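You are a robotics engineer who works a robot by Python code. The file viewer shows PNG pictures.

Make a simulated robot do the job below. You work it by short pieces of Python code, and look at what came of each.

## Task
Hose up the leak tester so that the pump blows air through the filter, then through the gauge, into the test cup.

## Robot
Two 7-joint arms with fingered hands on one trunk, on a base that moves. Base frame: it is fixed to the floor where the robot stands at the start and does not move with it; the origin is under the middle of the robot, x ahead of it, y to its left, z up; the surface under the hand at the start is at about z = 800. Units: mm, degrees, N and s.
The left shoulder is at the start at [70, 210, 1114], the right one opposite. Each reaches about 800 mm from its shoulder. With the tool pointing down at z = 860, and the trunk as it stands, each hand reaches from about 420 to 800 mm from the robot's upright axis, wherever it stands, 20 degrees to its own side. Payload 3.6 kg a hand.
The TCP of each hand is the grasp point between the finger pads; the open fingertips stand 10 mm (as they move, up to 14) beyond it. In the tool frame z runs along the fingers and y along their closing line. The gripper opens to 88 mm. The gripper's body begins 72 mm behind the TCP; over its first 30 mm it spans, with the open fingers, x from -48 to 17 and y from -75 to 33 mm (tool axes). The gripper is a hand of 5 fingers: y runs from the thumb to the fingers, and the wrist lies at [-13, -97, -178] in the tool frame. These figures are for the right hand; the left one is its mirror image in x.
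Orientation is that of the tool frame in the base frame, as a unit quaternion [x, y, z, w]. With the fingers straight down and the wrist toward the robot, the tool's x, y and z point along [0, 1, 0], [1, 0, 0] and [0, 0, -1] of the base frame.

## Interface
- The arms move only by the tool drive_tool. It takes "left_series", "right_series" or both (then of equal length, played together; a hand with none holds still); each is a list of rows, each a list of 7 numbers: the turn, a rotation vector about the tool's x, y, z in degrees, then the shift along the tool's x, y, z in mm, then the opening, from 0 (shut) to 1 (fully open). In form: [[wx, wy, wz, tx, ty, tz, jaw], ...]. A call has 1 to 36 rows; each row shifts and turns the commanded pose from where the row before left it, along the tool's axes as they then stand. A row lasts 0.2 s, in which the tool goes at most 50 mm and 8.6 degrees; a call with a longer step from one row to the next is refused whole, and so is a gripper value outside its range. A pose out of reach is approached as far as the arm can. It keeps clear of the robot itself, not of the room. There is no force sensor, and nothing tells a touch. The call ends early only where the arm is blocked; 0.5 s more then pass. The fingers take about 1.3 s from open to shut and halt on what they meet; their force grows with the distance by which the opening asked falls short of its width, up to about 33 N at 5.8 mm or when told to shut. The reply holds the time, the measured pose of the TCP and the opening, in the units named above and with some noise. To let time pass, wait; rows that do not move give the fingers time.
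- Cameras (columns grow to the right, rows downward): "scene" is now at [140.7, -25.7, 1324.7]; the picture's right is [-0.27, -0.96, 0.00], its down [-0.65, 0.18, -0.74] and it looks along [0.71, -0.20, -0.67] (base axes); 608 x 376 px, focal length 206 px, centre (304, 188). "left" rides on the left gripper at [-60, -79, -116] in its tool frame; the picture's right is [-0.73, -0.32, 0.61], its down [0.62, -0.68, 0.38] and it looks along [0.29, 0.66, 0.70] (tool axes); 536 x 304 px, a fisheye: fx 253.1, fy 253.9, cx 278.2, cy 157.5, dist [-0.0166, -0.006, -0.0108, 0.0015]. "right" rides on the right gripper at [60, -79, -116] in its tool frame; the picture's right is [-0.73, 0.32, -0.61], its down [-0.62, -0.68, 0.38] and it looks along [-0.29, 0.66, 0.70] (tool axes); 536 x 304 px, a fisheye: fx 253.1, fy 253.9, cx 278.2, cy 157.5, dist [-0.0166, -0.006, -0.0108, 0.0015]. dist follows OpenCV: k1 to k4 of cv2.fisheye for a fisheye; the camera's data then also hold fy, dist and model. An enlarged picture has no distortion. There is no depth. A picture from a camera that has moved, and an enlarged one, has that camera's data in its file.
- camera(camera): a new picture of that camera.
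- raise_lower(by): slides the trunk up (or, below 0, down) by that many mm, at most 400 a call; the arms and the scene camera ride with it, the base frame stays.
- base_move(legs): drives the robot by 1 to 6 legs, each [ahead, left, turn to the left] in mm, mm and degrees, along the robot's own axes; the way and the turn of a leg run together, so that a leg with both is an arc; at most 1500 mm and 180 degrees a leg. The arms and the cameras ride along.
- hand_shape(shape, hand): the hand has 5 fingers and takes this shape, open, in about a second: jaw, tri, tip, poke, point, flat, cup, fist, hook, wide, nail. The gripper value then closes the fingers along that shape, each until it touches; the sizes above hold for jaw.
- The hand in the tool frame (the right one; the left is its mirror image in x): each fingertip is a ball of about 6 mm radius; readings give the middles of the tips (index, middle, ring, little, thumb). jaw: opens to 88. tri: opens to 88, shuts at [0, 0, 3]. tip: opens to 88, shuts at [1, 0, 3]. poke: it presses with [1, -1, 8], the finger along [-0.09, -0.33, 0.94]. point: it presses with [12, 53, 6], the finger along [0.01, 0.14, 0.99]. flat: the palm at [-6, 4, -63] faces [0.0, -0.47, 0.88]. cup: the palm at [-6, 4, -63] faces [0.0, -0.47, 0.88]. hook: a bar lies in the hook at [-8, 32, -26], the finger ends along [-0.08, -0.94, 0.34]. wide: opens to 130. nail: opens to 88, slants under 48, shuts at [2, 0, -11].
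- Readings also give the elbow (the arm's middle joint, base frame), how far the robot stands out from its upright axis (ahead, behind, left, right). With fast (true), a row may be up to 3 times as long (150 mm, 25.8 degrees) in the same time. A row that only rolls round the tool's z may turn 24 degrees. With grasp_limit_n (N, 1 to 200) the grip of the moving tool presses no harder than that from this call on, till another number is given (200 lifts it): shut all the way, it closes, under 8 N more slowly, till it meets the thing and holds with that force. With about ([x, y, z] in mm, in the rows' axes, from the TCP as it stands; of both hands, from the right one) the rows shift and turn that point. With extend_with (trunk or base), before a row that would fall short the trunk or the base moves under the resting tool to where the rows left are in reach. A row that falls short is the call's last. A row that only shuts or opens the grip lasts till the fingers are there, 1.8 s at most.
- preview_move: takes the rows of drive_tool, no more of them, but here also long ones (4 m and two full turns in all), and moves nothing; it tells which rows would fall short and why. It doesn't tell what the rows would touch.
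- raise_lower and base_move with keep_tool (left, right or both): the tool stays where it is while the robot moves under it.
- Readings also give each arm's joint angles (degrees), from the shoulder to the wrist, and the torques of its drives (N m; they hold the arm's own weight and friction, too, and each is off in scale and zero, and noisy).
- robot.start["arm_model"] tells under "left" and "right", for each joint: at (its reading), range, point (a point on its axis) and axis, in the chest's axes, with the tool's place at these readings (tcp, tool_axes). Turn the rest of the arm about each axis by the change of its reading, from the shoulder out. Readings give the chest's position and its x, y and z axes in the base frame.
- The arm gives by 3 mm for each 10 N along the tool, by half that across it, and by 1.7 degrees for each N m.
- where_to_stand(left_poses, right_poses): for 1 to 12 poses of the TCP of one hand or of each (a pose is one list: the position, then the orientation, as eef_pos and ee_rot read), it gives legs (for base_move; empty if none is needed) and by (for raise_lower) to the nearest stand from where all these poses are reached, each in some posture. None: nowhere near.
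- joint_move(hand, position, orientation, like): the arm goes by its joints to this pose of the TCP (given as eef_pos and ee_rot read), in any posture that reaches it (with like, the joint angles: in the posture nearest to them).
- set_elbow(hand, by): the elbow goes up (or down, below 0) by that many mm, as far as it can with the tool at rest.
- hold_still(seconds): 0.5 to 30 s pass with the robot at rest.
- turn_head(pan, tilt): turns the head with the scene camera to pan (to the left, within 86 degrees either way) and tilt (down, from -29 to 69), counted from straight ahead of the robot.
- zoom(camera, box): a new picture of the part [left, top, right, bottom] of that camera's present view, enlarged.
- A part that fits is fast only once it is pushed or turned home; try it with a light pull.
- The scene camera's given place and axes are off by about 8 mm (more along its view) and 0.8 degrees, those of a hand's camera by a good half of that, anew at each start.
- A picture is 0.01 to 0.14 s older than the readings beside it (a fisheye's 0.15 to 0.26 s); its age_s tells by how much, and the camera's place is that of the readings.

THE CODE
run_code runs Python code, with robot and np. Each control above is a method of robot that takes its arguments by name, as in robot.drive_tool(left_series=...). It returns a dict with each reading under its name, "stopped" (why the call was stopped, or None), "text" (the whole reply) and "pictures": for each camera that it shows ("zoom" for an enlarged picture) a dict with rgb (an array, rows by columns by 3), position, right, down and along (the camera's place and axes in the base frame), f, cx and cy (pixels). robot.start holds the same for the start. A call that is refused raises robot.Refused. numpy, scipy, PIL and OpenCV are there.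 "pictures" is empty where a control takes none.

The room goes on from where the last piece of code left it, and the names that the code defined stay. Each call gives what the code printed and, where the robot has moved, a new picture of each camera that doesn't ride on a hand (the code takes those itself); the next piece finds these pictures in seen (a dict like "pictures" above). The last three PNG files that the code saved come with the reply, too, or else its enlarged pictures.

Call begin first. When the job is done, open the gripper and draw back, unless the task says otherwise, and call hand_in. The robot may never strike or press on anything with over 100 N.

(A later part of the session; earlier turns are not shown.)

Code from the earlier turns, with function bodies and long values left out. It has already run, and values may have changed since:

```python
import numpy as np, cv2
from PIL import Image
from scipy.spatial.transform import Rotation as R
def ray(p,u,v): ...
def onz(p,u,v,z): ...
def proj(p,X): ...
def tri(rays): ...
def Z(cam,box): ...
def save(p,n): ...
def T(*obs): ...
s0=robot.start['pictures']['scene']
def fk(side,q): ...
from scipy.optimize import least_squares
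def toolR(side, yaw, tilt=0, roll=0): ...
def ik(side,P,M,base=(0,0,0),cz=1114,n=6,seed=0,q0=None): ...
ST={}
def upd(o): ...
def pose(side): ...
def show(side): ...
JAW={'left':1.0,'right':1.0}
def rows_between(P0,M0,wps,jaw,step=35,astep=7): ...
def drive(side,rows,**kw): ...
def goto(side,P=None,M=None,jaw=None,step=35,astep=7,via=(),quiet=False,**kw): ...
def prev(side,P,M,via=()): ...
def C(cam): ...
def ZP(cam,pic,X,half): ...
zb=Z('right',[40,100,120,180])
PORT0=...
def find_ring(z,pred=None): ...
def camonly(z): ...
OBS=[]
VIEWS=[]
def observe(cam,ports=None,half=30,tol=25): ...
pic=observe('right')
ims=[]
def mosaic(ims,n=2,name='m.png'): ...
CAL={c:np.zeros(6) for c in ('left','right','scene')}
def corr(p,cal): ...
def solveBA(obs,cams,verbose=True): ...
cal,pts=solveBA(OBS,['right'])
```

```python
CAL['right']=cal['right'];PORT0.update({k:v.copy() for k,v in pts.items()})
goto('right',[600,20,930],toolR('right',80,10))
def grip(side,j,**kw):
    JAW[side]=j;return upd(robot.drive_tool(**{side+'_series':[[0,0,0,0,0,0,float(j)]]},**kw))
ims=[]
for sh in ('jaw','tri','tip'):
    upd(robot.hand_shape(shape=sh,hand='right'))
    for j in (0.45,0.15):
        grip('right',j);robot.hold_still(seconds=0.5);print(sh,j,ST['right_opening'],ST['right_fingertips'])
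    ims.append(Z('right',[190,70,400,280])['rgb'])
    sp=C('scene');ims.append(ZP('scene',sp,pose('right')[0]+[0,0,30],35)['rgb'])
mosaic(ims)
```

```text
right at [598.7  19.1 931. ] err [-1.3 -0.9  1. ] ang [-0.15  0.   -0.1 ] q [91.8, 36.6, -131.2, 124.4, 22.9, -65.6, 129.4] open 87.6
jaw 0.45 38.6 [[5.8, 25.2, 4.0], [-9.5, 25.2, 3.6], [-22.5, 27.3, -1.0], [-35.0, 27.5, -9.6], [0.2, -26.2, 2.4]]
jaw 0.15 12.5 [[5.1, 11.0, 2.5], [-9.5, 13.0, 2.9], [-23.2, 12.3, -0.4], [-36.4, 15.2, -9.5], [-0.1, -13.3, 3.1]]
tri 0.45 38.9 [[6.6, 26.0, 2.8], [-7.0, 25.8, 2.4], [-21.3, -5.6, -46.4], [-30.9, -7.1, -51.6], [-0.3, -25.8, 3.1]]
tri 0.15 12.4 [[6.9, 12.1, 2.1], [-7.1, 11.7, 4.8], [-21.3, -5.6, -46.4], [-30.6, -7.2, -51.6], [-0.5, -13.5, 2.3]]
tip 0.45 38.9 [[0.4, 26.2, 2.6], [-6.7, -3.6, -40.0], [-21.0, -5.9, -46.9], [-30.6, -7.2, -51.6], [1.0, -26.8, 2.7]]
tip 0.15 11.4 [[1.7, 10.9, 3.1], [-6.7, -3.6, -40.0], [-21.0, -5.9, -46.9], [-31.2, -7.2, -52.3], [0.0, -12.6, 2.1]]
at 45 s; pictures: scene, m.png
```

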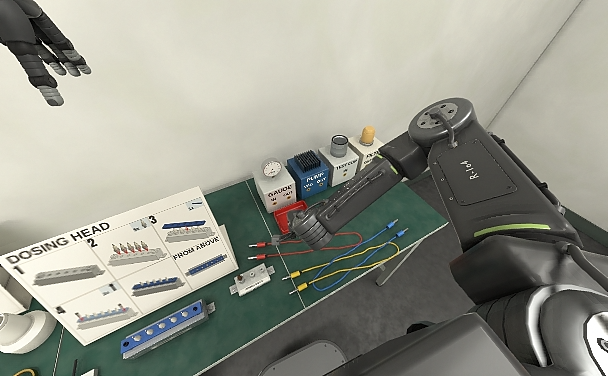

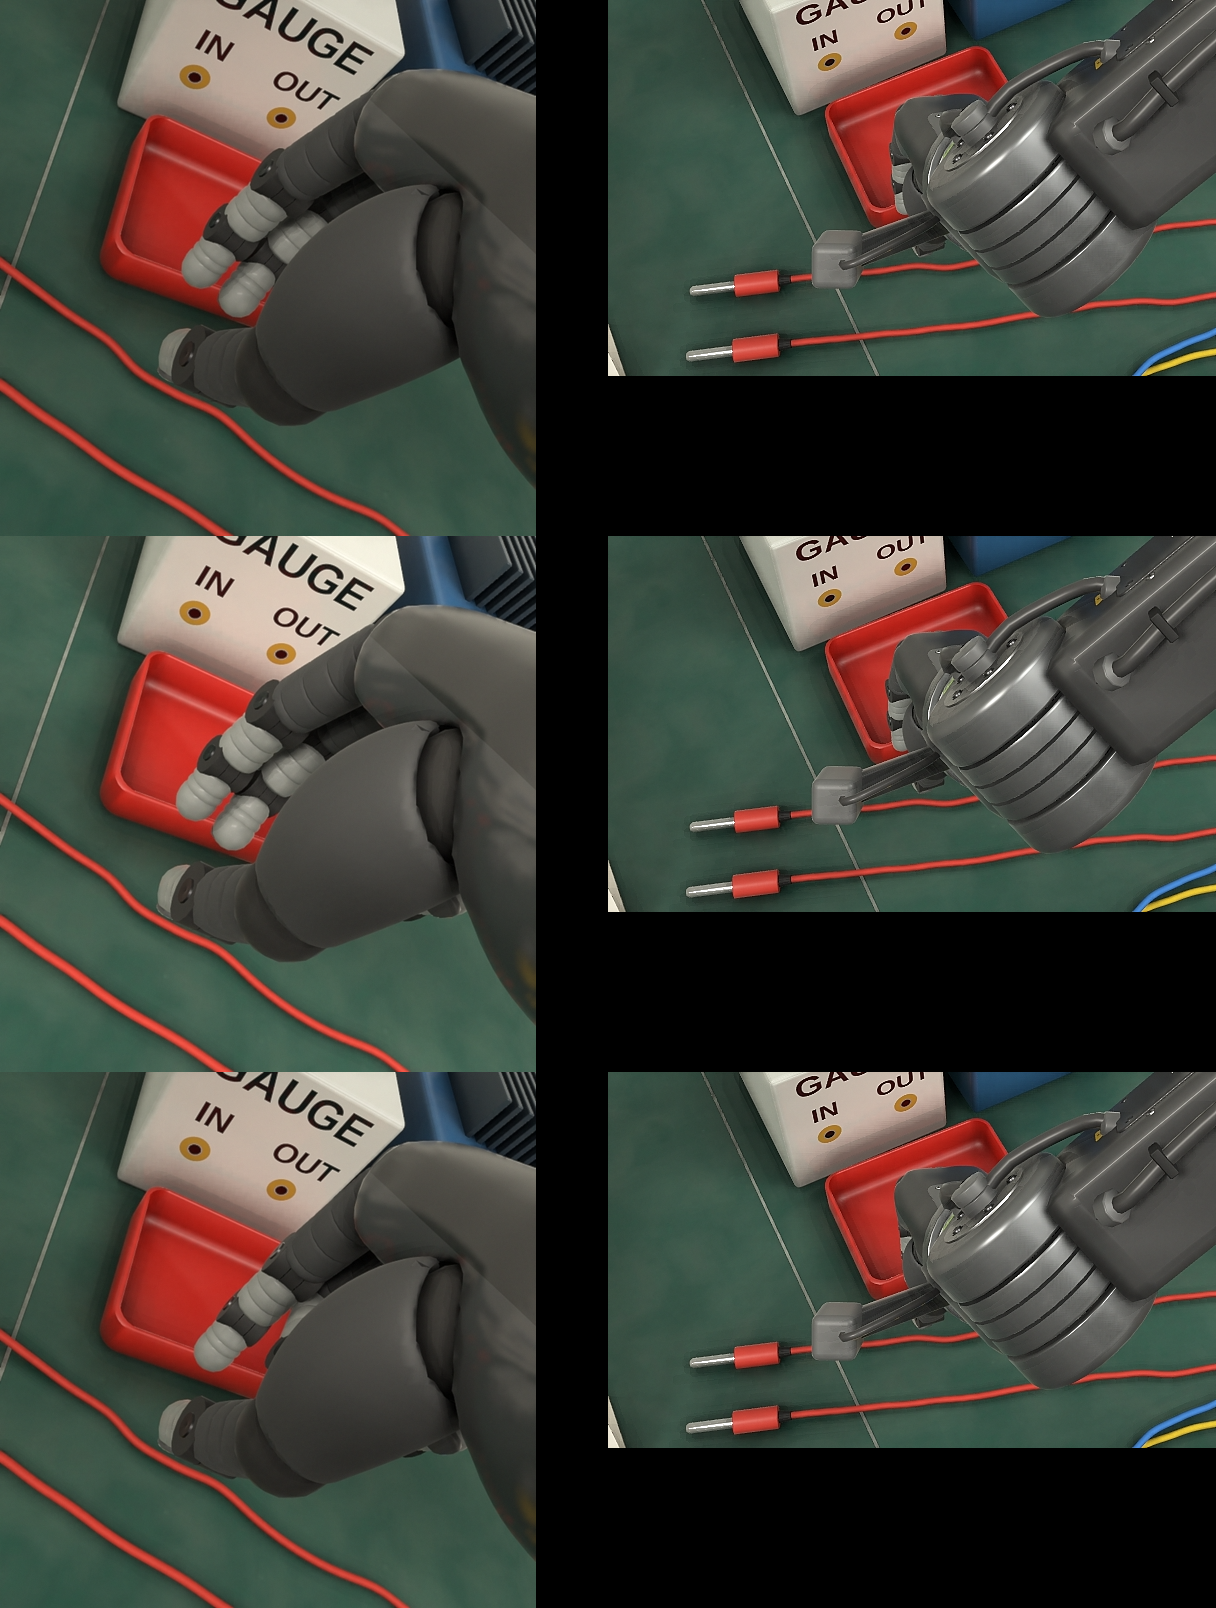

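```python
upd(robot.hand_shape(shape='tri',hand='right'));grip('right',0.45)
def CC(cam): return corr(C(cam),CAL[cam])
def ZC(cam,X,half,pic=None):
    pic=pic or CC(cam);return corr(ZP(cam,pic,X,half),CAL[cam])
sA=seen['scene']
print('poster',T((s0,188,228),(sA,238,269)),T((s0,153,130),(sA,199,186)),onz(s0,188,228,800),onz(s0,190,192,800),onz(s0,191,226,800))
goto('right',[620,70,900],toolR('right',80,10));robot.hold_still(seconds=.5)
pA=CC('right');vA=ZC('right',[640,135,807],55,pA);save(pA,'r.png');save(vA,'a.png')
goto('right',[560,40,900],toolR('right',50,10));robot.hold_still(seconds=.5)
pB=CC('right');vB=ZC('right',[640,135,807],55,pB);save(vB,'b.png')
```

```text
poster (array([595.13, 202.41, 825.09]), array([1.7, 1.7])) (array([ 752.34,  224.75, 1065.8 ]), array([1.6, 1.6])) [616.71 215.25 800.  ] [790.49 228.99 800.  ] [622.43 207.16 800.  ]
right at [621.3  67.7 898.7] err [ 1.3 -2.3 -1.3] ang [-0.07 -0.08 -0.19] q [82.6, 27.8, -124.5, 112.9, 23.9, -66.5, 127.7] open 40.0
right at [562.   40.2 899.7] err [ 2.   0.2 -0.3] ang [0.1  0.03 0.41] q [93.8, 12.1, -139.6, 121.6, 41.6, -80.9, 171.1] open 40.0
at 53 s; pictures: scene, r.png, a.png, b.png
```

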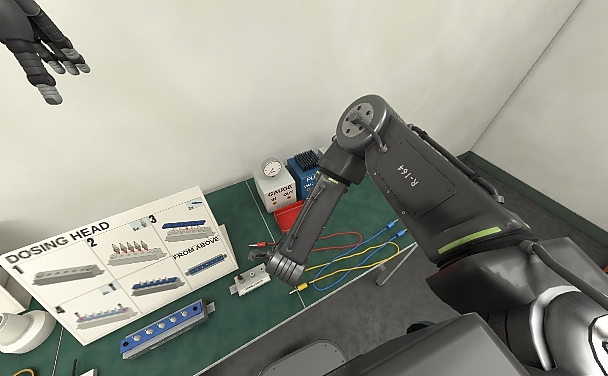

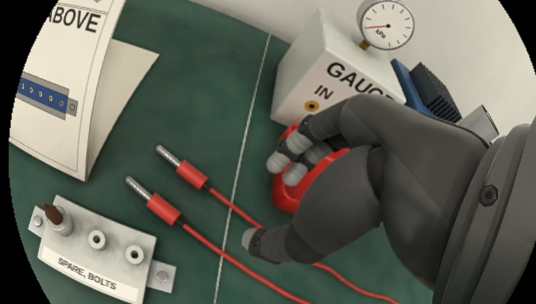

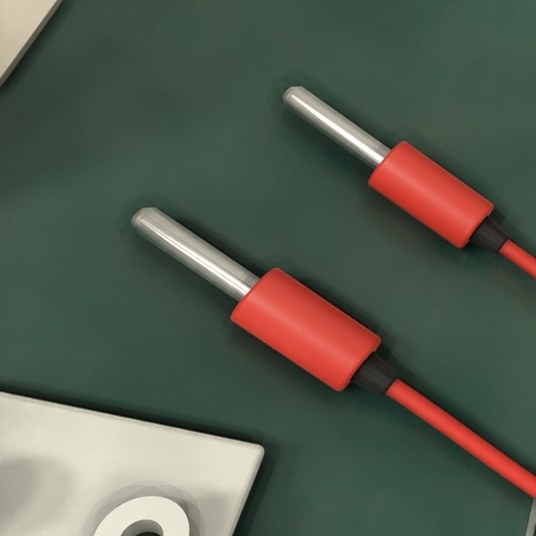

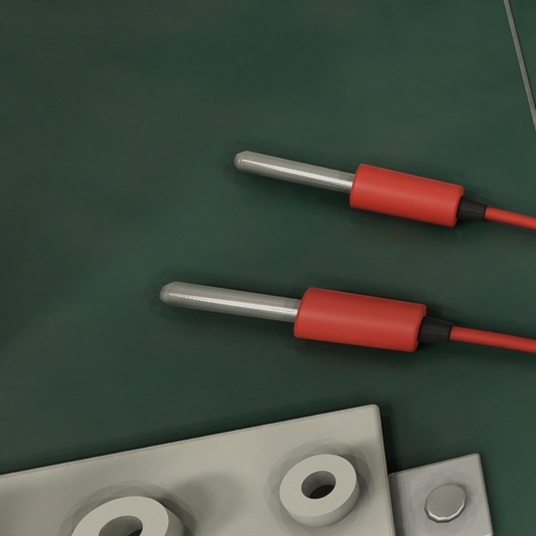

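```python
zb0=corr(zb,CAL['right'])
r1t=T((vA,288,92),(vB,237,160),(zb0,262,181));r1f=T((vA,386,161.5),(vB,355,185),(zb0,335,234));r1r=T((vA,477,227.5),(vB,458.5,206.5),(zb0,405,288))
r2t=T((vA,138,214),(vB,164,294),(zb0,105,243));r2f=T((vA,254,292.5),(vB,301,312),(zb0,193,302));r2r=T((vA,360,365.5),(vB,420.5,328.5),(zb0,276,361))
for a in (r1t,r1f,r1r,r2t,r2f,r2r): print(a)
for t,f,r_ in ((r1t,r1f,r1r),(r2t,r2f,r2r)):
    d=t[0]-r_[0];print(np.linalg.norm(t[0]-f[0]),np.linalg.norm(f[0]-r_[0]),np.degrees(np.arctan2(d[1],d[0])))
def width(p,a,b,X):
    o,d1=ray(p,*a);o,d2=ray(p,*b);return np.arccos(d1@d2)*np.linalg.norm(X-o)
print('body',width(vA,(277,267),(231,318),r2f[0]),width(vB,(308,287),(294,337),r2f[0]),'pin',width(vA,(259,277),(239,301),r2f[0]))
print('ring',[(o['name'],round(o['ab'][1]/o['z']['f']*((PORT0[o['name']]-o['z']['position'])@o['z']['along']),1)) for o in OBS[:12]])
print('table pts',T((vA,264,447),(vB,378,406)))
```

```text
(array([670.  , 156.87, 815.29]), array([0.8, 0.1, 0.9]))
(array([663.1 , 129.48, 815.28]), array([0.3, 0.1, 0.2]))
(array([656.75, 102.4 , 813.5 ]), array([0.4, 0.3, 0.6]))
(array([628.3 , 168.21, 815.01]), array([1.1, 0.2, 1. ]))
(array([621.32, 140.61, 815.3 ]), array([0.4, 0. , 0.5]))
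(array([614.87, 113.66, 812.95]), array([0.6, 0.5, 0.9]))
28.24038084057683 27.86962969812848 76.32826464819446
28.470418122669138 27.81385507590392 76.16933016292013
body 13.380779696506012 13.611867065672861 pin 6.1100339432009
ring [('gIN', np.float64(20.0)), ('gOUT', np.float64(18.9)), ('pVAC', np.float64(17.7)), ('gIN', np.float64(20.4)), ('gOUT', np.float64(19.2)), ('pVAC', np.float64(17.8)), ('pOUT', np.float64(17.8)), ('gIN', np.float64(27.1)), ('gOUT', np.float64(22.7)), ('pVAC', np.float64(18.6)), ('pOUT', np.float64(17.9)), ('cIN', np.float64(18.0))]
table pts (array([593.89, 123.97, 811.69]), array([0.4, 0.4]))
at 53 s; pictures: none, as the robot has not moved
```

```python
vs=[]
for P,a in [([540,60,870],(88,5,0)),([715,70,890],(90,10,0)),([640,-30,880],(60,20,0))]:
    goto('right',P,toolR('right',*a),via=[((pose('right')[0]+P)/2*[1,1,0]+[0,0,905],None)]);robot.hold_still(seconds=.5)
    p=corr(observe('right'),CAL['right']);v=ZC('right',[640,135,810],45,p);vs.append(v);print(v['position'])
for i,v in enumerate(vs): save(v,f'v{i}.png')
```

```text
right at [540.5  60.5 871.8] err [0.5 0.5 1.8] ang [-0.3  -0.07  0.05] q [86.8, 19.1, -140.8, 122.5, 17.2, -71.9, 140.0] open 40.0
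view 8 right ['gIN']
[463.34 109.31 993.48]
right at [715.   69.3 887.6] err [ 0.  -0.7 -2.4] ang [ 0.15  0.27 -0.3 ] q [82.9, 24.9, -122.8, 91.1, 32.1, -43.6, 108.0] open 40.0
view 9 right []
[ 637.6   103.21 1014.29]
right at [640.2 -29.6 881.8] err [0.2 0.4 1.8] ang [ 0.32 -0.31  0.09] q [73.4, 45.4, -118.4, 113.3, 12.3, -64.5, 139.3] open 40.0
view 10 right ['gIN', 'gOUT', 'pVAC', 'fOUT', 'fIN']
[ 577.6    17.95 1012.83]
at 60 s; pictures: scene, v0.png, v1.png, v2.png
```

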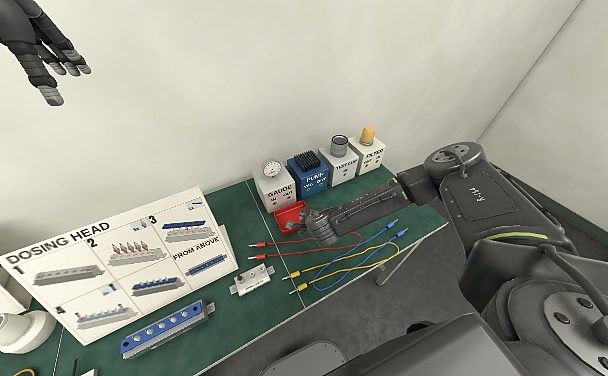

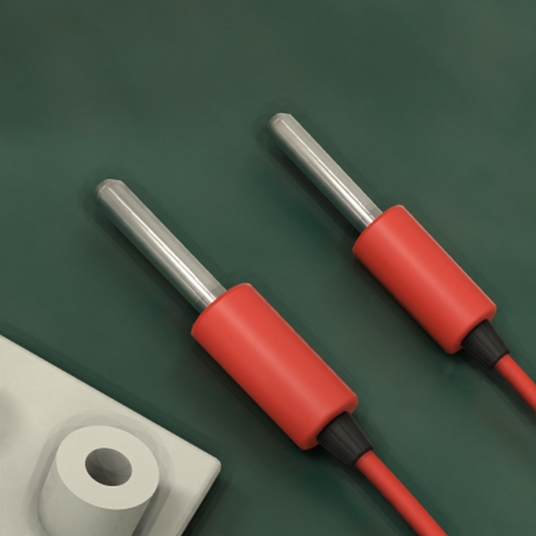

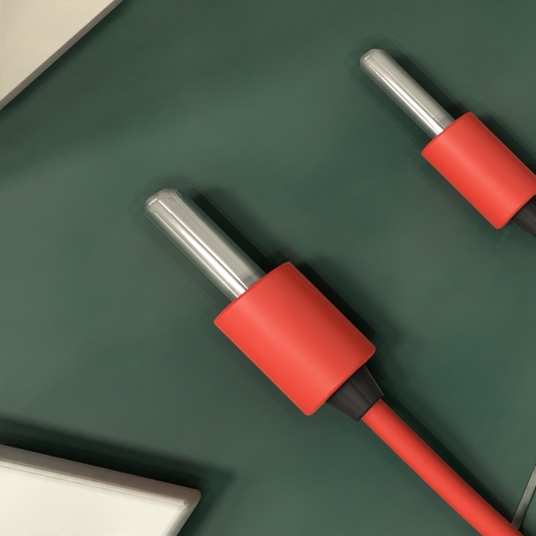

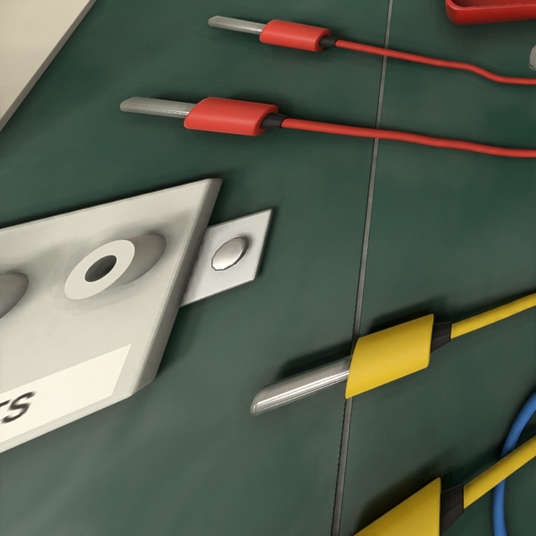

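```python
def uncorr(p,cal):
    B=np.c_[p['right'],p['down'],p['along']];A=B@R.from_rotvec(cal[3:],degrees=True).as_matrix().T
    q=camonly(p);q['position']=p['position']-A@cal[:3];q['right'],q['down'],q['along']=A.T;return q
man={ 'r1t':[(vA,288,92),(vB,237,160),(zb0,262,181),(vs[0],277,120),(vs[1],369,57),(vs[2],212,21)],
 'r1f':[(vA,386,161.5),(vB,355,185),(zb0,335,234),(vs[0],377,228),(vs[1],446,132.5),(vs[2],266,30)],
 'r1r':[(vA,477,227.5),(vB,458.5,206.5),(zb0,405,288),(vs[0],473,331),(vs[2],322,39.5)],
 'r2t':[(vA,138,214),(vB,164,294),(zb0,105,243),(vs[0],105,186),(vs[1],157,198),(vs[2],125,104)],
 'r2f':[(vA,254,292.5),(vB,301,312),(zb0,193,302),(vs[0],219,308),(vs[1],251.5,291.5),(vs[2],196,112)],
 'r2r':[(vA,360,365.5),(vB,420.5,328.5),(zb0,276,361),(vs[0],332,426),(vs[1],343,383),(vs[2],267,121)],
 'bush':[(vB,319,484),(zb0,32,430),(vs[0],108,467),(vs[2],100,268)]}
vid={id(vA):101,id(vB):102,id(zb0):0,id(vs[0]):8,id(vs[1]):9,id(vs[2]):10}
MAN=[]
for n,l in man.items():
    X,e=T(*l);print(n,X,e);PORT0[n]=X
    for p,u,v in l: MAN.append(dict(view=vid[id(p)],cam='right',name=n,z=uncorr(p,CAL['right']),uv=(u,v)))
cal,pts=solveBA(OBS+MAN,['right'])
PORTS=['gIN','gOUT','pVAC','pOUT','cIN','fOUT','fIN']
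```

```text
r1t [672.53 157.84 811.79] [0.3 0.3 1.8 1.3 1.2 0.7]
r1f [665.12 130.15 812.56] [0.5 0.6 1.1 0.8 1.3 0.5]
r1r [657.84 102.71 812.05] [0.1 0.5 1.  1.3 0.8]
r2t [630.05 169.35 811.94] [0.4 0.6 1.7 1.4 1.2 0.7]
r2f [622.84 141.52 812.26] [0.5 0.5 1.1 1.1 1.2 0.3]
r2r [615.82 113.96 811.02] [0.2 0.6 1.2 1.4 0.8 1. ]
bush [570.3  134.45 829.75] [0.8 1.  1.3 0.8]
right [ 3.37  4.07 -0.76  0.12  0.03  0.51] sd [0.69 0.88 1.   0.15 0.1  0.08]
bush [570.6  135.32 828.91] [0.57 0.63 1.48]
cIN [ 817.08 -299.88  854.24] [1.02 0.75 1.3 ]
fIN [ 832.55 -476.4   856.61] [1.67 1.82 1.98]
fOUT [ 827.01 -417.08  856.41] [1.45 1.28 1.77]
gIN [784.95  24.94 854.6 ] [0.89 0.47 1.23]
gOUT [790.93 -34.7  854.09] [1.06 0.45 1.36]
pOUT [ 805.36 -182.1   854.22] [0.77 0.48 1.06]
pVAC [ 799.17 -122.42  854.54] [0.81 0.43 1.12]
r1f [664.87 130.41 813.05] [0.73 0.46 1.35]
r1r [657.86 103.03 812.11] [0.82 0.46 1.42]
r1t [672.57 158.08 812.12] [0.72 0.52 1.4 ]
r2f [622.73 141.99 812.54] [0.61 0.49 1.37]
r2r [615.62 114.61 811.13] [0.56 0.43 1.41]
r2t [630.2  169.86 811.93] [0.64 0.59 1.49]
0 [('gIN', 1.0), ('gOUT', 1.1), ('pVAC', 1.6), ('r1t', 1.2), ('r1f', 0.5), ('r1r', 0.4), ('r2t', 1.2), ('r2f', 0.3), ('r2r', 0.5), ('bush', 0.7)]
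1 [('gIN', 1.7), ('gOUT', 1.7), ('pVAC', 1.5), ('pOUT', 1.4)]
2 [('gIN', 0.1), ('gOUT', 0.2), ('pVAC', 0.1), ('pOUT', 0.4), ('cIN', 0.8), ('fOUT', 1.5), ('fIN', 1.4)]
3 [('pVAC', 1.9), ('pOUT', 2.3), ('cIN', 2.3)]
4 [('pVAC', 1.8), ('pOUT', 1.5), ('cIN', 1.2), ('fOUT', 1.0), ('fIN', 1.0)]
5 [('gIN', 1.1), ('gOUT', 0.8), ('pVAC', 1.0), ('pOUT', 1.1)]
6 [('gIN', 0.4), ('gOUT', 0.5), ('pVAC', 0.6), ('pOUT', 0.6)]
7 [('gIN', 2.7), ('gOUT', 1.8), ('pVAC', 1.4), ('pOUT', 0.9), ('cIN', 1.3)]
8 [('gIN', 0.7), ('r1t', 1.8), ('r1f', 0.7), ('r1r', 1.3), ('r2t', 2.0), ('r2f', 1.2), ('r2r', 1.4), ('bush', 1.6)]
9 [('r1t', 0.8), ('r1f', 1.1), ('r2t', 1.0), ('r2f', 1.2), ('r2r', 0.7)]
10 [('gIN', 2.1), ('gOUT', 3.1), ('pVAC', 3.3), ('fOUT', 1.7), ('fIN', 1.4), ('r1t', 0.9), ('r1f', 1.3), ('r1r', 1.0), ('r2t', 0.6), ('r2f', 0.8), ('r2r', 1.3), ('bush', 0.6)]
101 [('r1t', 0.7), ('r1f', 1.3), ('r1r', 1.5), ('r2t', 0.6), ('r2f', 1.2), ('r2r', 1.0)]
102 [('r1t', 0.3), ('r1f', 0.8), ('r1r', 0.6), ('r2t', 1.0), ('r2f', 0.7), ('r2r', 1.1), ('bush', 1.0)]
at 60 s; pictures: none, as the robot has not moved
```

```python
CAL['right']=cal['right'];PORT0.update({k:v.copy() for k,v in pts.items()})
FEAT={k:PORT0.pop(k) for k in list(PORT0) if k not in PORTS}
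goto('right',[600,-100,1000],toolR('right',60,20))
upd(robot.turn_head(pan=-80,tilt=45));s1=C('scene');save(s1,'a.png')
print(camonly(s1))
z=Z('right',[0,0,536,304]);save(z,'b.png');zw=z
upd(robot.turn_head(pan=-22,tilt=48))
```

```text
right at [ 599.4 -100.1  999. ] err [-0.6 -0.1 -1. ] ang [-0.16  0.07  0.11] q [90.4, 69.7, -119.4, 135.7, 23.7, -65.7, 124.0] open 40.0
{'position': array([ 225.6,   42.6, 1490.6]), 'right': array([-0.98, -0.17,  0.  ]), 'down': array([-0.13,  0.7 , -0.71]), 'along': array([ 0.12, -0.69, -0.71]), 'f': 206.3, 'cx': 304.0, 'cy': 188.0, 'age_s': 0.056}
at 66 s; pictures: scene, a.png, b.png
```

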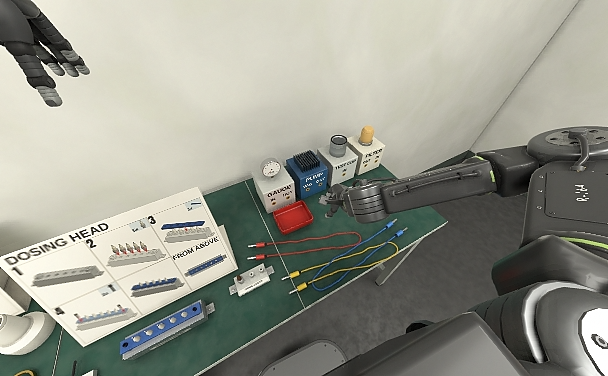

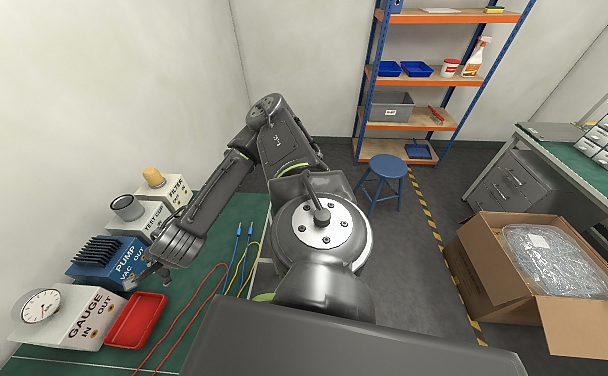

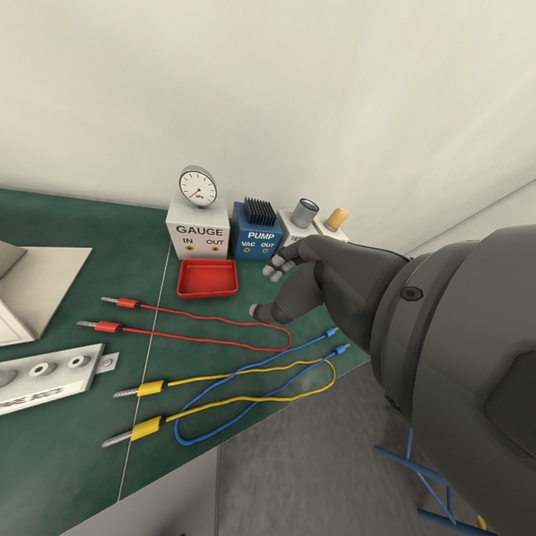

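```python
print([onz(s1,u,v,0) for u,v in [(368,218),(399,209),(355,195),(483,330),(440,245)]])
o=upd(robot.base_move(legs=[[10,-330,0]]));print(ST['chest position'],ST['robot x, y, heading'],ST['chest axes'])
show('left');show('right')
base=lambda:(ST['chest position'][0]-1,ST['chest position'][1],np.degrees(np.arctan2(ST['chest axes'][0][1],ST['chest axes'][0][0])))
for P,a in [([600,-100,1000],(-70,10,0)),([620,-100,950],(-40,15,0)),([640,-100,940],(-5,25,-25))]:
    print(ik('left',P,toolR('left',*a),base(),ST['chest position'][2],n=4)[:2])
```

```text
[array([ -145.8 , -1148.55,     0.  ]), array([ -433.09, -1304.48,     0.  ]), array([  -30.86, -1412.22,     0.  ]), array([-798.03, -415.53,    0.  ]), array([-702.95, -977.57,   -0.  ])]
[168.3, -192.2, 1284.1] [168.3, -194.0, -0.2] [[1.0, -0.0042, -0.0022], [0.0042, 1.0, -0.0017], [0.0022, 0.0017, 1.0]]
left t 68.2 pos [673.7, -58.4, 1380.4] rot [0.709, 0.706, -0.001, 0.001] open 87.7 q [142.0, 37.5, -107.3, 97.2, 100.9, -80.7, 57.0] elb [405.6, 176.6, 1484.0]
right t 68.2 pos [606.1, -424.6, 999.2] rot [0.853, 0.492, 0.15, -0.086] open 40.0 q [90.3, 69.5, -119.4, 135.8, 23.6, -65.8, 124.1] elb [364.5, -684.2, 1272.5]
[(np.float64(0.0), 5, array([ 103.,   31., -128.,  131.,   39.,  -76.,  139.]), array([340., 349.,  44.])), (np.float64(23.3), 0, array([ -9., -23., -14., 132., -31., -81.,  17.]), array([  52.,   84., -280.]))]
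[(np.float64(0.0), 0, array([ 100.,   15., -135.,  118.,   50.,  -80.,  172.]), array([368., 270.,  33.])), (np.float64(0.0), 0, array([ 100.,   15., -135.,  118.,   50.,  -80.,  172.]), array([368., 270.,  33.]))]
[(np.float64(0.0), 12, array([  96.,   24., -129.,  114., -123.,   69.,   20.]), array([358., 313.,  13.])), (np.float64(32.2), 0, array([ 68.,  39., -95., 112.,  47., -81., 172.]), array([306., 380., -98.]))]
at 68 s; pictures: scene
```

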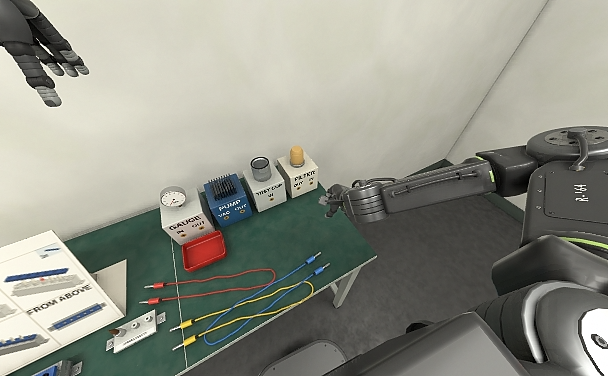

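```python
NB0=len(VIEWS)
goto('left',[630,30,1100],toolR('left',-80,10))
ims=[]
for P,a in [([620,20,1000],(-70,10,0)),([620,60,950],(-45,15,0)),([640,70,940],(-20,20,-20)),([660,-20,935],(-10,25,-25)),([660,-80,930],(-45,10,0)),([620,-130,900],(-80,20,0))]:
    o=goto('left',P,toolR('left',*a)); robot.hold_still(seconds=0.5)
    if o.get('stopped'): break
    ims.append(observe('left')['rgb'])
mosaic(ims)
```

```text
left at [ 628.4   28.1 1100.1] err [-1.6 -1.9  0.1] ang [ 0.39 -0.07  0.03] q [119.7, 68.4, -125.5, 133.7, 55.0, -61.3, 89.0] open 87.7
left at [ 618.9   20.4 1003.9] err [-1.1  0.4  3.9] ang [-0.2  -0.1  -0.12] q [99.1, 62.0, -124.3, 132.5, 33.0, -66.2, 112.6] open 87.7
view 11 left ['gIN', 'gOUT', 'pVAC', 'pOUT']
left at [622.4  59.7 949.1] err [ 2.4 -0.3 -0.9] ang [-0.05  0.23  0.17] q [88.0, 60.0, -123.8, 127.0, 25.6, -75.0, 138.5] open 87.7
view 12 left ['gIN', 'gOUT']
left at [637.   70.6 938.7] err [-3.   0.6 -1.3] ang [ 0.13  0.05 -0.04] q [84.0, 62.4, -114.5, 118.0, 45.6, -67.3, 150.9] open 87.7
view 13 left ['gIN', 'gOUT']
left at [661.7 -19.4 934.4] err [ 1.7  0.6 -0.6] ang [ 0.08 -0.06  0.2 ] q [77.8, 47.5, -107.7, 114.0, 45.2, -74.4, 172.9] open 87.7
view 14 left ['gIN', 'gOUT', 'pVAC', 'pOUT']
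left at [659.1 -81.5 929.8] err [-0.9 -1.5 -0.2] ang [ 0.16  0.24 -0.21] q [89.7, 24.6, -125.8, 109.3, 43.8, -80.4, 149.9] open 87.7
view 15 left ['gIN', 'gOUT', 'pVAC', 'pOUT']
left at [ 620.3 -130.2  899.9] err [ 0.3 -0.2 -0.1] ang [-0.37  0.01  0.05] q [79.6, 35.1, -124.6, 116.6, 12.1, -60.0, 135.3] open 87.7
view 16 left ['pVAC', 'pOUT', 'cIN', 'fOUT']
at 83 s; pictures: scene, m.png
```

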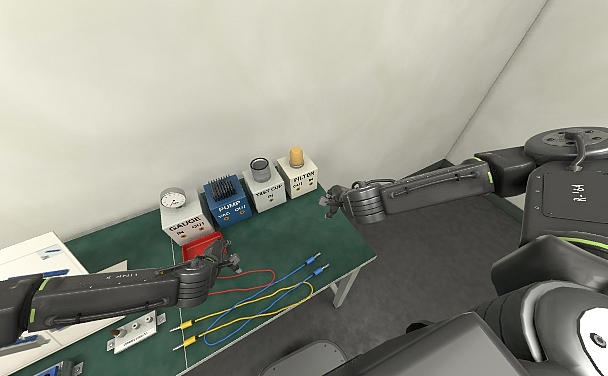

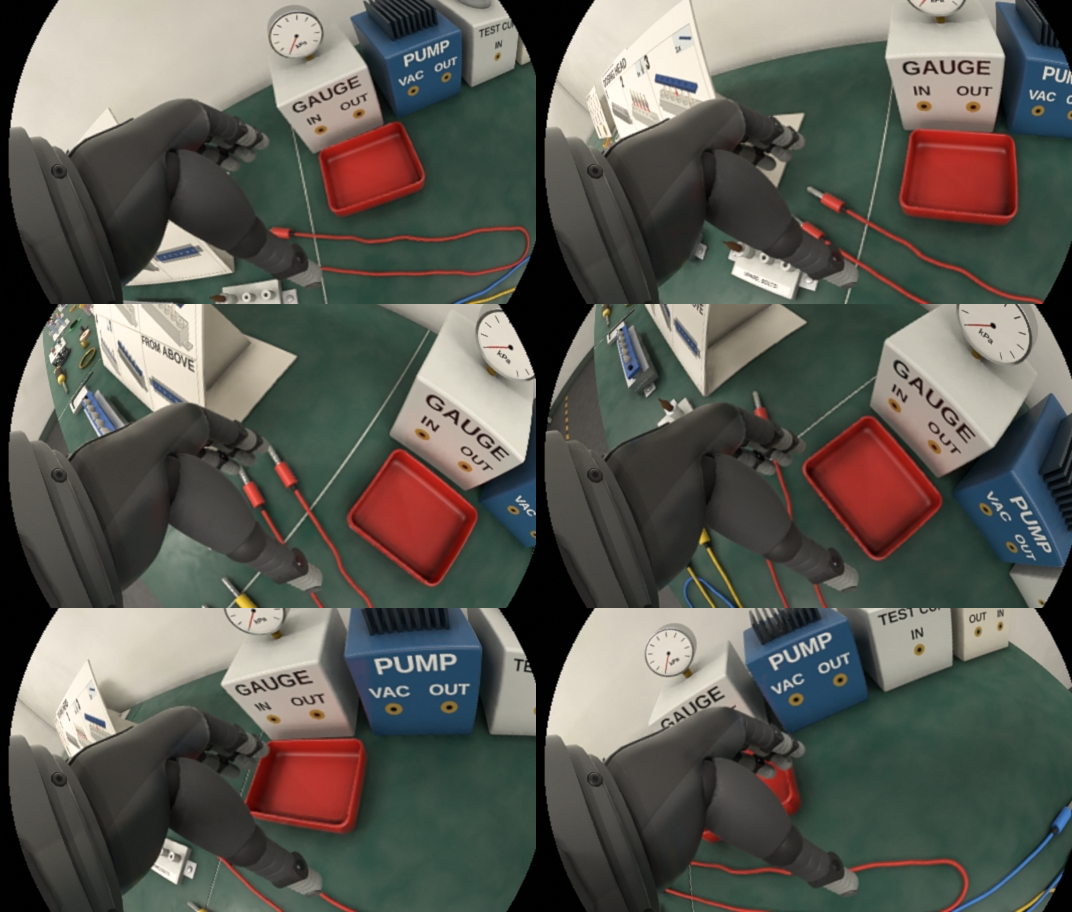

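```python
goto('left',[560,0,1020],toolR('left',-80,15))
ims=[]
for P,a in [([660,-400,950],(50,15,0)),([700,-420,920],(15,20,10)),([720,-440,900],(6,15,25)),([650,-330,900],(60,15,0))]:
    o=goto('right',P,toolR('right',*a)); robot.hold_still(seconds=0.5)
    if o.get('stopped'): break
    ims.append(observe('right')['rgb'])
mosaic(ims)
goto('right',[560,-450,1000],toolR('right',60,20))
observe('scene',half=20)
from scipy.sparse import lil_matrix
def solveBA2(obs,cams,verbose=True,sp=0.7,sa=0.15):
    names=sorted({o['name'] for o in obs});views=sorted({o['view'] for o in obs});nc=6*len(cams);npnt=3*len(names)
    x0=np.r_[np.concatenate([CAL[c] for c in cams]),np.concatenate([np.array(PORT0[n] if n in PORT0 else FEAT[n],float) for n in names]),np.zeros(6*len(views))]
    ci=np.array([cams.index(o['cam']) for o in obs]);ni=np.array([names.index(o['name']) for o in obs]);vi=np.array([views.index(o['view']) for o in obs])
    A=np.array([np.c_[o['z']['right'],o['z']['down'],o['z']['along']] for o in obs]);O=np.array([o['z']['position'] for o in obs])
    D=np.array([[(o['uv'][0]-o['z']['cx'])/o['z']['f'],(o['uv'][1]-o['z']['cy'])/o['z']['f'],1] for o in obs]);D/=np.linalg.norm(D,axis=1)[:,None]
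    sg=np.array([0.25 if o['name'] in PORTS else 0.5 for o in obs])
    def f(x):
        cal=x[:nc].reshape(-1,6);pt=x[nc:nc+npnt].reshape(-1,3);dv=x[nc+npnt:].reshape(-1,6)
        c=cal[ci]+dv[vi];o=O+np.einsum('nij,nj->ni',A,c[:,:3]);d=np.einsum('nij,nj->ni',A,R.from_rotvec(c[:,3:],degrees=True).apply(D))
        v=pt[ni]-o;e=v-d*np.sum(v*d,1)[:,None];e=e/(sg*np.maximum(1,np.linalg.norm(v,axis=1)/300))[:,None]
        return np.r_[e.ravel(),(cal/[5,5,5,.5,.5,.5]).ravel(),(dv/[sp,sp,sp,sa,sa,sa]).ravel()]
    s=least_squares(f,x0,loss='soft_l1',f_scale=2);x=s.x;sd=np.sqrt(np.diag(np.linalg.inv(s.jac.T@s.jac)))
    cal={c:x[6*i:6*i+6] for i,c in enumerate(cams)};pts={n:x[nc+3*i:][:3] for i,n in enumerate(names)}
    if verbose:
        for i,c in enumerate(cams): print(c,cal[c],sd[6*i:6*i+6])
        for i,n in enumerate(names): print(n,pts[n],sd[nc+3*i:][:3])
        rr=np.linalg.norm(s.fun[:3*len(obs)].reshape(-1,3),axis=1)
        for i,v in enumerate(views): print(v,x[nc+npnt+6*i:][:6],np.round(rr[vi==i].max(),1))
    return cal,pts
cal,pts=solveBA2(OBS+MAN,['right','left','scene'])
```

```text
left at [ 561.2   -0.9 1016.6] err [ 1.2 -0.9 -3.4] ang [-0.34 -0.05 -0.18] q [98.4, 71.7, -125.8, 144.3, 26.5, -61.1, 107.9] open 87.7
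right at [ 660.2 -400.5  951. ] err [ 0.2 -0.5  1. ] ang [-0.05  0.    0.23] q [86.3, 50.1, -118.3, 119.9, 29.6, -73.9, 134.5] open 40.0
view 17 right ['cIN', 'fOUT', 'fIN']
right at [ 700.5 -418.6  919. ] err [ 0.5  1.4 -1. ] ang [ 0.21 -0.02 -0.33] q [76.6, 43.3, -107.9, 102.0, 42.2, -79.0, 156.8] open 40.0
view 18 right ['cIN', 'fOUT', 'fIN']
right at [ 721.  -440.8  901.6] err [ 1.  -0.8  1.6] ang [-0.39 -0.06  0.24] q [73.6, 45.8, -101.8, 89.8, 58.2, -67.5, 146.8] open 40.0
view 19 right ['cIN', 'fOUT', 'fIN']
right at [ 647.1 -329.   899.6] err [-2.9  1.  -0.4] ang [ 0.25  0.04 -0.33] q [76.0, 39.2, -117.4, 113.6, 20.9, -71.9, 135.8] open 40.0
view 20 right ['pOUT', 'cIN', 'fOUT', 'fIN']
right at [ 563.5 -449.5 1000.4] err [3.5 0.5 0.4] ang [ 0.09 -0.18  0.19] q [86.1, 80.0, -119.7, 142.2, 17.3, -64.1, 121.5] open 40.0
view 21 scene ['gIN', 'gOUT', 'pVAC', 'pOUT', 'cIN', 'fOUT', 'fIN']
right [ 1.95  3.95  2.49  0.13 -0.12  0.19] [0.95 0.87 1.35 0.14 0.12 0.12]
left [ 2.41  1.35 -0.77 -0.8   0.07  0.49] [1.28 1.23 1.48 0.22 0.21 0.14]
scene [-0.83 -0.52  4.6  -0.17 -0.27  0.62] [3.85 4.16 2.33 0.3  0.28 0.2 ]
bush [571.56 135.73 825.78] [0.92 0.75 1.93]
cIN [ 818.75 -298.24  851.64] [0.95 0.64 1.49]
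fIN [ 836.7  -475.41  851.74] [1.25 1.03 1.77]
fOUT [ 830.58 -415.72  851.8 ] [1.11 0.79 1.64]
gIN [785.98  26.03 851.31] [0.95 0.58 1.46]
gOUT [791.85 -33.57 851.47] [0.9  0.58 1.42]
pOUT [ 806.6  -180.71  851.71] [0.89 0.6  1.43]
pVAC [ 800.53 -121.13  851.71] [0.88 0.59 1.41]
r1f [665.46 131.17 810.15] [1.08 0.67 1.85]
r1r [658.92 103.9  808.84] [1.09 0.63 1.86]
r1t [672.89 158.78 809.41] [1.13 0.76 1.87]
r2f [623.37 142.5  809.77] [0.97 0.7  1.86]
r2r [616.38 115.07 808.58] [0.94 0.63 1.83]
r2t [630.58 170.21 809.45] [1.02 0.8  1.89]
0 [-0.08 -0.59  0.03  0.13  0.02  0.05] 0.8
1 [ 0.04  0.27  0.27 -0.11  0.02 -0.01] 0.4
2 [-0.21  0.01 -0.44  0.02 -0.03  0.02] 0.4
3 [ 0.45 -0.26 -0.16  0.04  0.07  0.09] 0.4
4 [-0.27  0.52  0.28 -0.1  -0.01 -0.05] 0.4
5 [-0.13 -0.   -0.02 -0.02 -0.03  0.02] 0.1
6 [ 0.37  0.14 -0.12 -0.01  0.06  0.  ] 0.3
7 [ 0.33 -0.39  0.19  0.07  0.01  0.02] 0.5
8 [ 0.31  0.32  0.22 -0.07  0.04 -0.02] 1.0
9 [-0.32  0.22 -0.48 -0.03 -0.1  -0.03] 0.8
10 [-0.9   0.29  0.45 -0.08 -0.09  0.01] 1.7
11 [ 0.03 -0.07  0.17  0.01 -0.02  0.02] 0.3
12 [-0.02 -0.13 -0.14  0.04  0.01 -0.01] 0.3
13 [ 0.39  0.21 -0.16 -0.03  0.09  0.04] 0.4
14 [-0.16  0.24 -0.39 -0.07  0.02  0.  ] 0.4
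15 [-0.1   0.    0.28 -0.03 -0.02 -0.03] 0.2
16 [-0.08 -0.23  0.22  0.02 -0.07  0.02] 0.3
17 [ 0.08 -0.01 -0.11  0.04  0.03 -0.03] 0.3
18 [-0.02 -0.15  0.09  0.05  0.   -0.02] 0.2
19 [ 0.7  -0.14  0.02  0.01  0.09  0.03] 0.3
20 [ 0.01 -0.24  0.2   0.07 -0.   -0.06] 0.4
21 [-0.02 -0.01  0.08 -0.02 -0.02  0.05] 0.5
101 [-0.04 -0.07  0.06  0.03 -0.   -0.04] 0.8
102 [-0.34  0.14 -0.48 -0.03 -0.09  0.03] 0.7
at 97 s; pictures: scene, m.png
```

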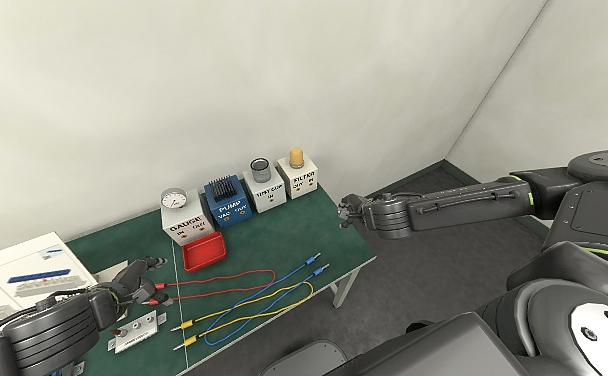

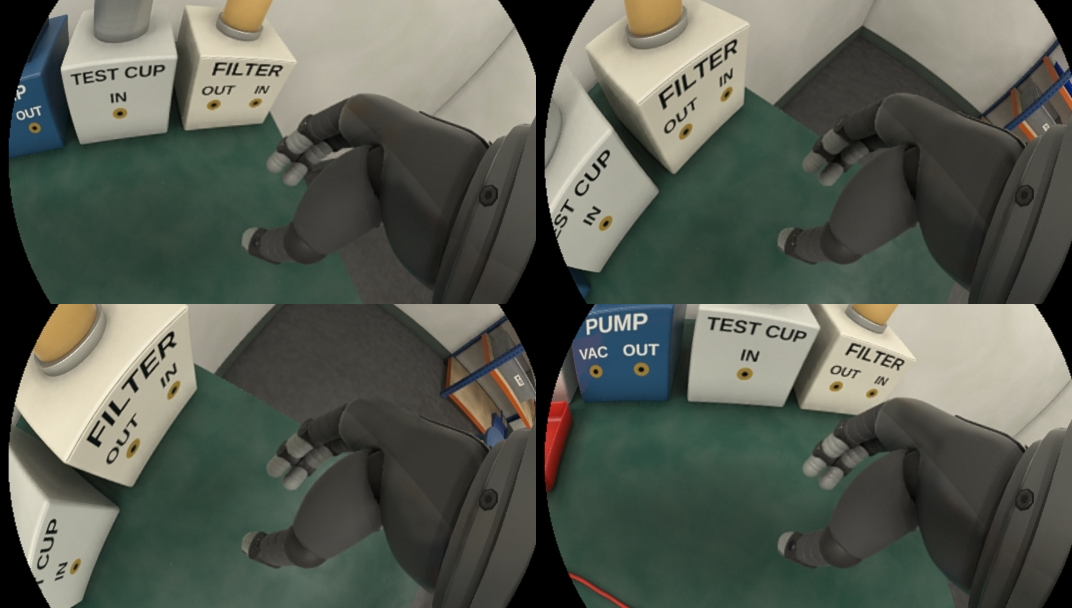

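```python
CAL.update(cal)
for k,v in pts.items(): (PORT0 if k in PORTS else FEAT)[k]=v.copy()
def circ3(im,z,X,rad,col=(255,0,255)):
    X=np.array(X,float);v=X-z['position'];v/=np.linalg.norm(v);a=np.cross(v,[0.3,0.2,1]);a/=np.linalg.norm(a);b=np.cross(v,a)
    P=np.array([proj(z,X+rad*(a*np.cos(t)+b*np.sin(t))) for t in np.linspace(0,2*np.pi,40)])
    cv2.polylines(im,[np.round(P*16).astype(np.int32)],True,col,1,cv2.LINE_AA,4)
upd(robot.hand_shape(shape='tri',hand='left'));grip('left',0.3);grip('right',0.3)
ims=[]
for sd in ('left','right'):
    upd(robot.hold_still(seconds=.5));P,M=pose(sd);z=ZC(sd,P,45);im=z['rgb'].copy()
    for i in (0,1,4): circ3(im,z,P+M@ST[sd+'_fingertips'][i],6)
    ims.append(im);print(ST[sd+'_fingertips'],ST[sd+'_opening'])
mosaic(ims)
```

```text
[[-7.0, 19.1, 2.1], [7.6, 19.1, 3.7], [20.8, -5.4, -46.3], [29.9, -7.7, -53.1], [1.0, -20.8, 1.8]] 25.6
[[6.8, 19.7, 3.5], [-7.1, 18.9, 2.6], [-20.8, -6.0, -46.2], [-31.6, -6.7, -52.1], [0.2, -19.8, 2.9]] 25.4
at 101 s; pictures: scene, m.png
```

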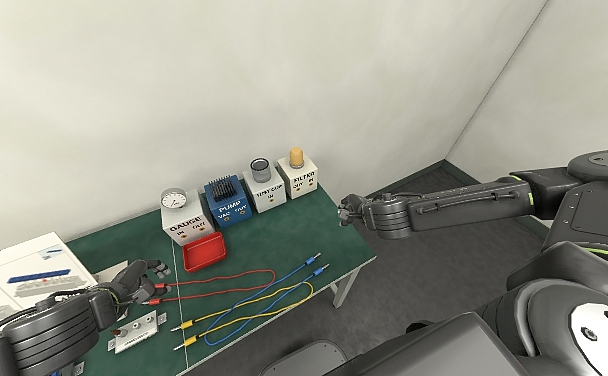

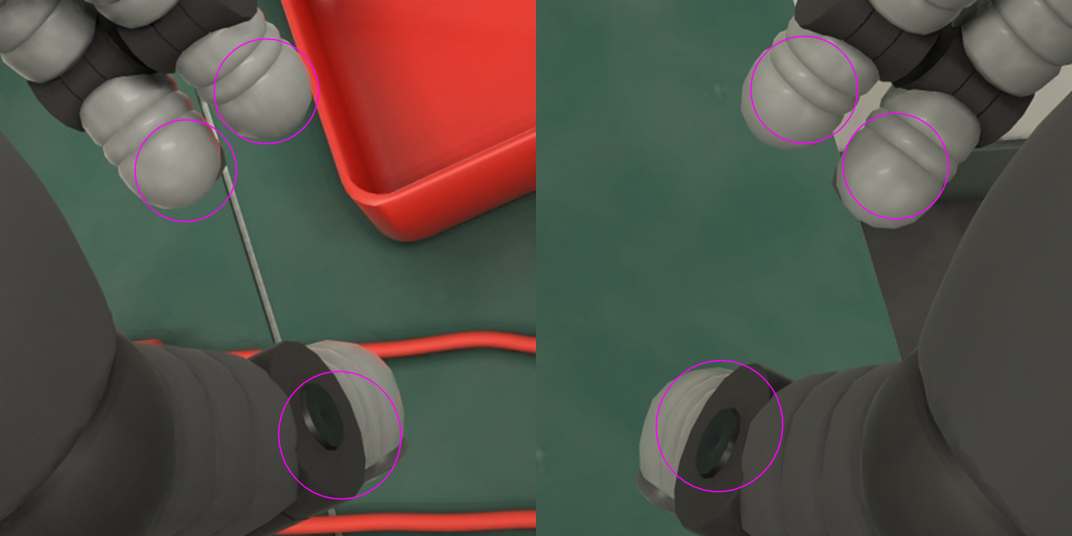

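```python
goto('left',[540,0,1180],toolR('left',-80,15))
upd(robot.base_move(legs=[[0,320,0]]));print(base())
def graspP(front,u,zt,tilt,back=15.5):
    u=np.array([u[0],u[1],0.]);u/=np.linalg.norm(u)
    P=np.array(front,float)-u*(back+3*np.sin(np.radians(tilt)));P[2]=zt;return P,np.degrees(np.arctan2(u[1],u[0]))
def fine(side,P,M,n=2,tol=0.7,**kw):
    for i in range(n):
        upd(robot.hold_still(seconds=.5));P0,M0=pose(side)
        if np.linalg.norm(P0-P)<tol and R.from_matrix(M0@M.T).magnitude()<np.radians(.4): break
        goto(side,P,M,quiet=True,**kw)
    P0,M0=pose(side);print(side,'fine',P0,P0-P,np.round(R.from_matrix(M0@M.T).as_rotvec(degrees=True),2))
Pg,yaw=graspP(FEAT['r1f'],FEAT['r1t']-FEAT['r1r'],813,10);Mg=toolR('right',yaw,10);print(Pg,yaw)
grip('right',0.34)
goto('right',Pg+[0,0,30],Mg,via=[(Pg+[0,-40,110],Mg)]);fine('right',Pg+[0,0,25],Mg)
def draw_plug(im,z,F,u,col=(255,0,255),Lb=28,Lp=28.5):
    F=np.array(F,float);u=np.array(u,float)/np.linalg.norm(u)
    for a,b,r in ((-Lb,0,7),(0,Lp,3.05)):
        n=np.cross(u,F-z['position']);n/=np.linalg.norm(n)
        P=np.array([proj(z,F+u*s+n*t*r) for s,t in ((a,1),(b,1),(b,-1),(a,-1))])
        cv2.polylines(im,[np.round(P*16).astype(np.int32)],True,col,1,cv2.LINE_AA,4)
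z=ZC('right',Pg+[0,10,10],60);im=z['rgb'].copy();draw_plug(im,z,FEAT['r1f']*[1,1,0]+[0,0,809.5],(FEAT['r1t']-FEAT['r1r'])*[1,1,0]);Image.fromarray(im).save('a.png')
```

```text
left at [ 562.1   -1.1 1018.8] err [  22.1   -1.1 -161.2] ang [-0.25 -0.1  -0.  ] q [95.2, 71.9, -123.1, 143.8, 26.0, -61.2, 107.3] open 25.6
(168.7, 122.8, np.float64(-0.26355872680311504))
[661.51 115.65 813.  ] 75.72449458026168
right at [661.  115.6 843.6] err [-0.51 -0.05  0.6 ] ang [-0.05 -0.21 -0.09] q [68.1, 16.2, -115.3, 91.3, 22.4, -66.2, 123.4] open 29.4
right fine [662.  115.2 839.3] [ 0.49 -0.45  1.3 ] [-0.19 -0.03 -0.08]
at 111 s; pictures: scene, a.png
```

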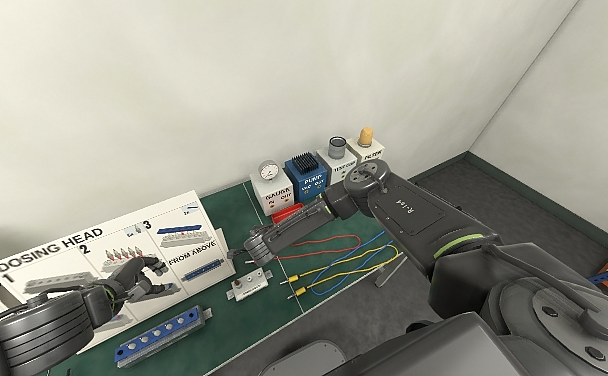

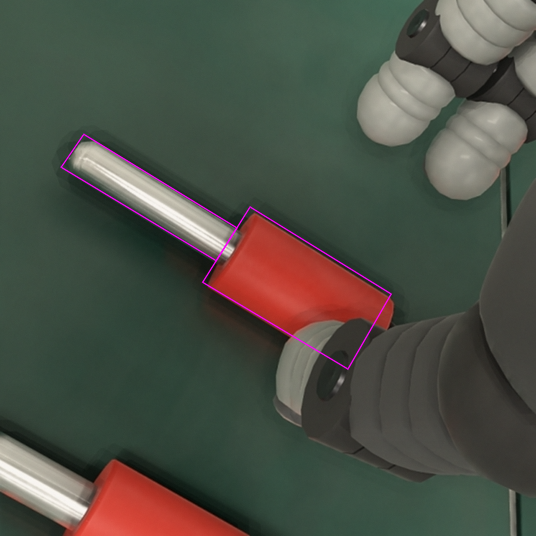

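```python
_goto=goto
def goto(side,P=None,M=None,chk=8,**kw):
    o=_goto(side,P,M,**kw)
    if P is not None and np.linalg.norm(pose(side)[0]-P)>chk:
        print(o['text'][:300]);raise RuntimeError('fell short %s'%(pose(side)[0]-P))
    return o
def shift(side,dw,n=None,step=5,**kw):
    P0,M0=pose(side);dw=np.array(dw,float);n=n or max(1,int(np.ceil(np.linalg.norm(dw)/step)))
    o=drive(side,[[0,0,0,*map(float,M0.T@dw/n),JAW[side]]]*n,**kw);P1,M1=pose(side)
    print(side,'shift',dw,'got',P1-P0,'at',P1,'turn',np.round(R.from_matrix(M1@M0.T).as_rotvec(degrees=True),2));return o
P0=pose('right')[0];shift('right',Pg+[0,0,3]-P0)
upd(robot.hold_still(seconds=.5));print(pose('right')[0],ST['right_fingertips'])
shift('right',Pg-pose('right')[0]);upd(robot.hold_still(seconds=.5));print(pose('right')[0],ST['right_fingertips'],ST['right_joint torques'])
z=ZC('right',Pg+[0,10,0],60);save(z,'a.png')
z=ZC('left',Pg,25);save(z,'b.png')
```

```text
right shift [ -0.49   0.45 -23.3 ] got [ -2.3   0.9 -22.2] at [659.7 116.1 817.1] turn [0.09 0.06 0.17]
[659.7 115.9 817.1] [[6.8, 20.4, 4.4], [-6.9, 21.3, 2.7], [-20.8, -6.0, -46.2], [-31.6, -6.7, -52.1], [-0.2, -22.7, 2.9]]
right shift [ 1.81 -0.25 -4.1 ] got [ 2.2 -1.7 -5. ] at [661.9 114.2 812.1] turn [-0.09 -0.08  0.15]
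[661.8 114.2 811.9] [[6.8, 20.4, 4.4], [-6.9, 21.3, 2.7], [-20.8, -6.0, -46.2], [-31.6, -6.7, -52.1], [-0.2, -22.7, 2.9]] [16.38, -0.12, 3.81, 1.51, -0.38, -0.17, 0.04]
at 114 s; pictures: scene, a.png, b.png
```

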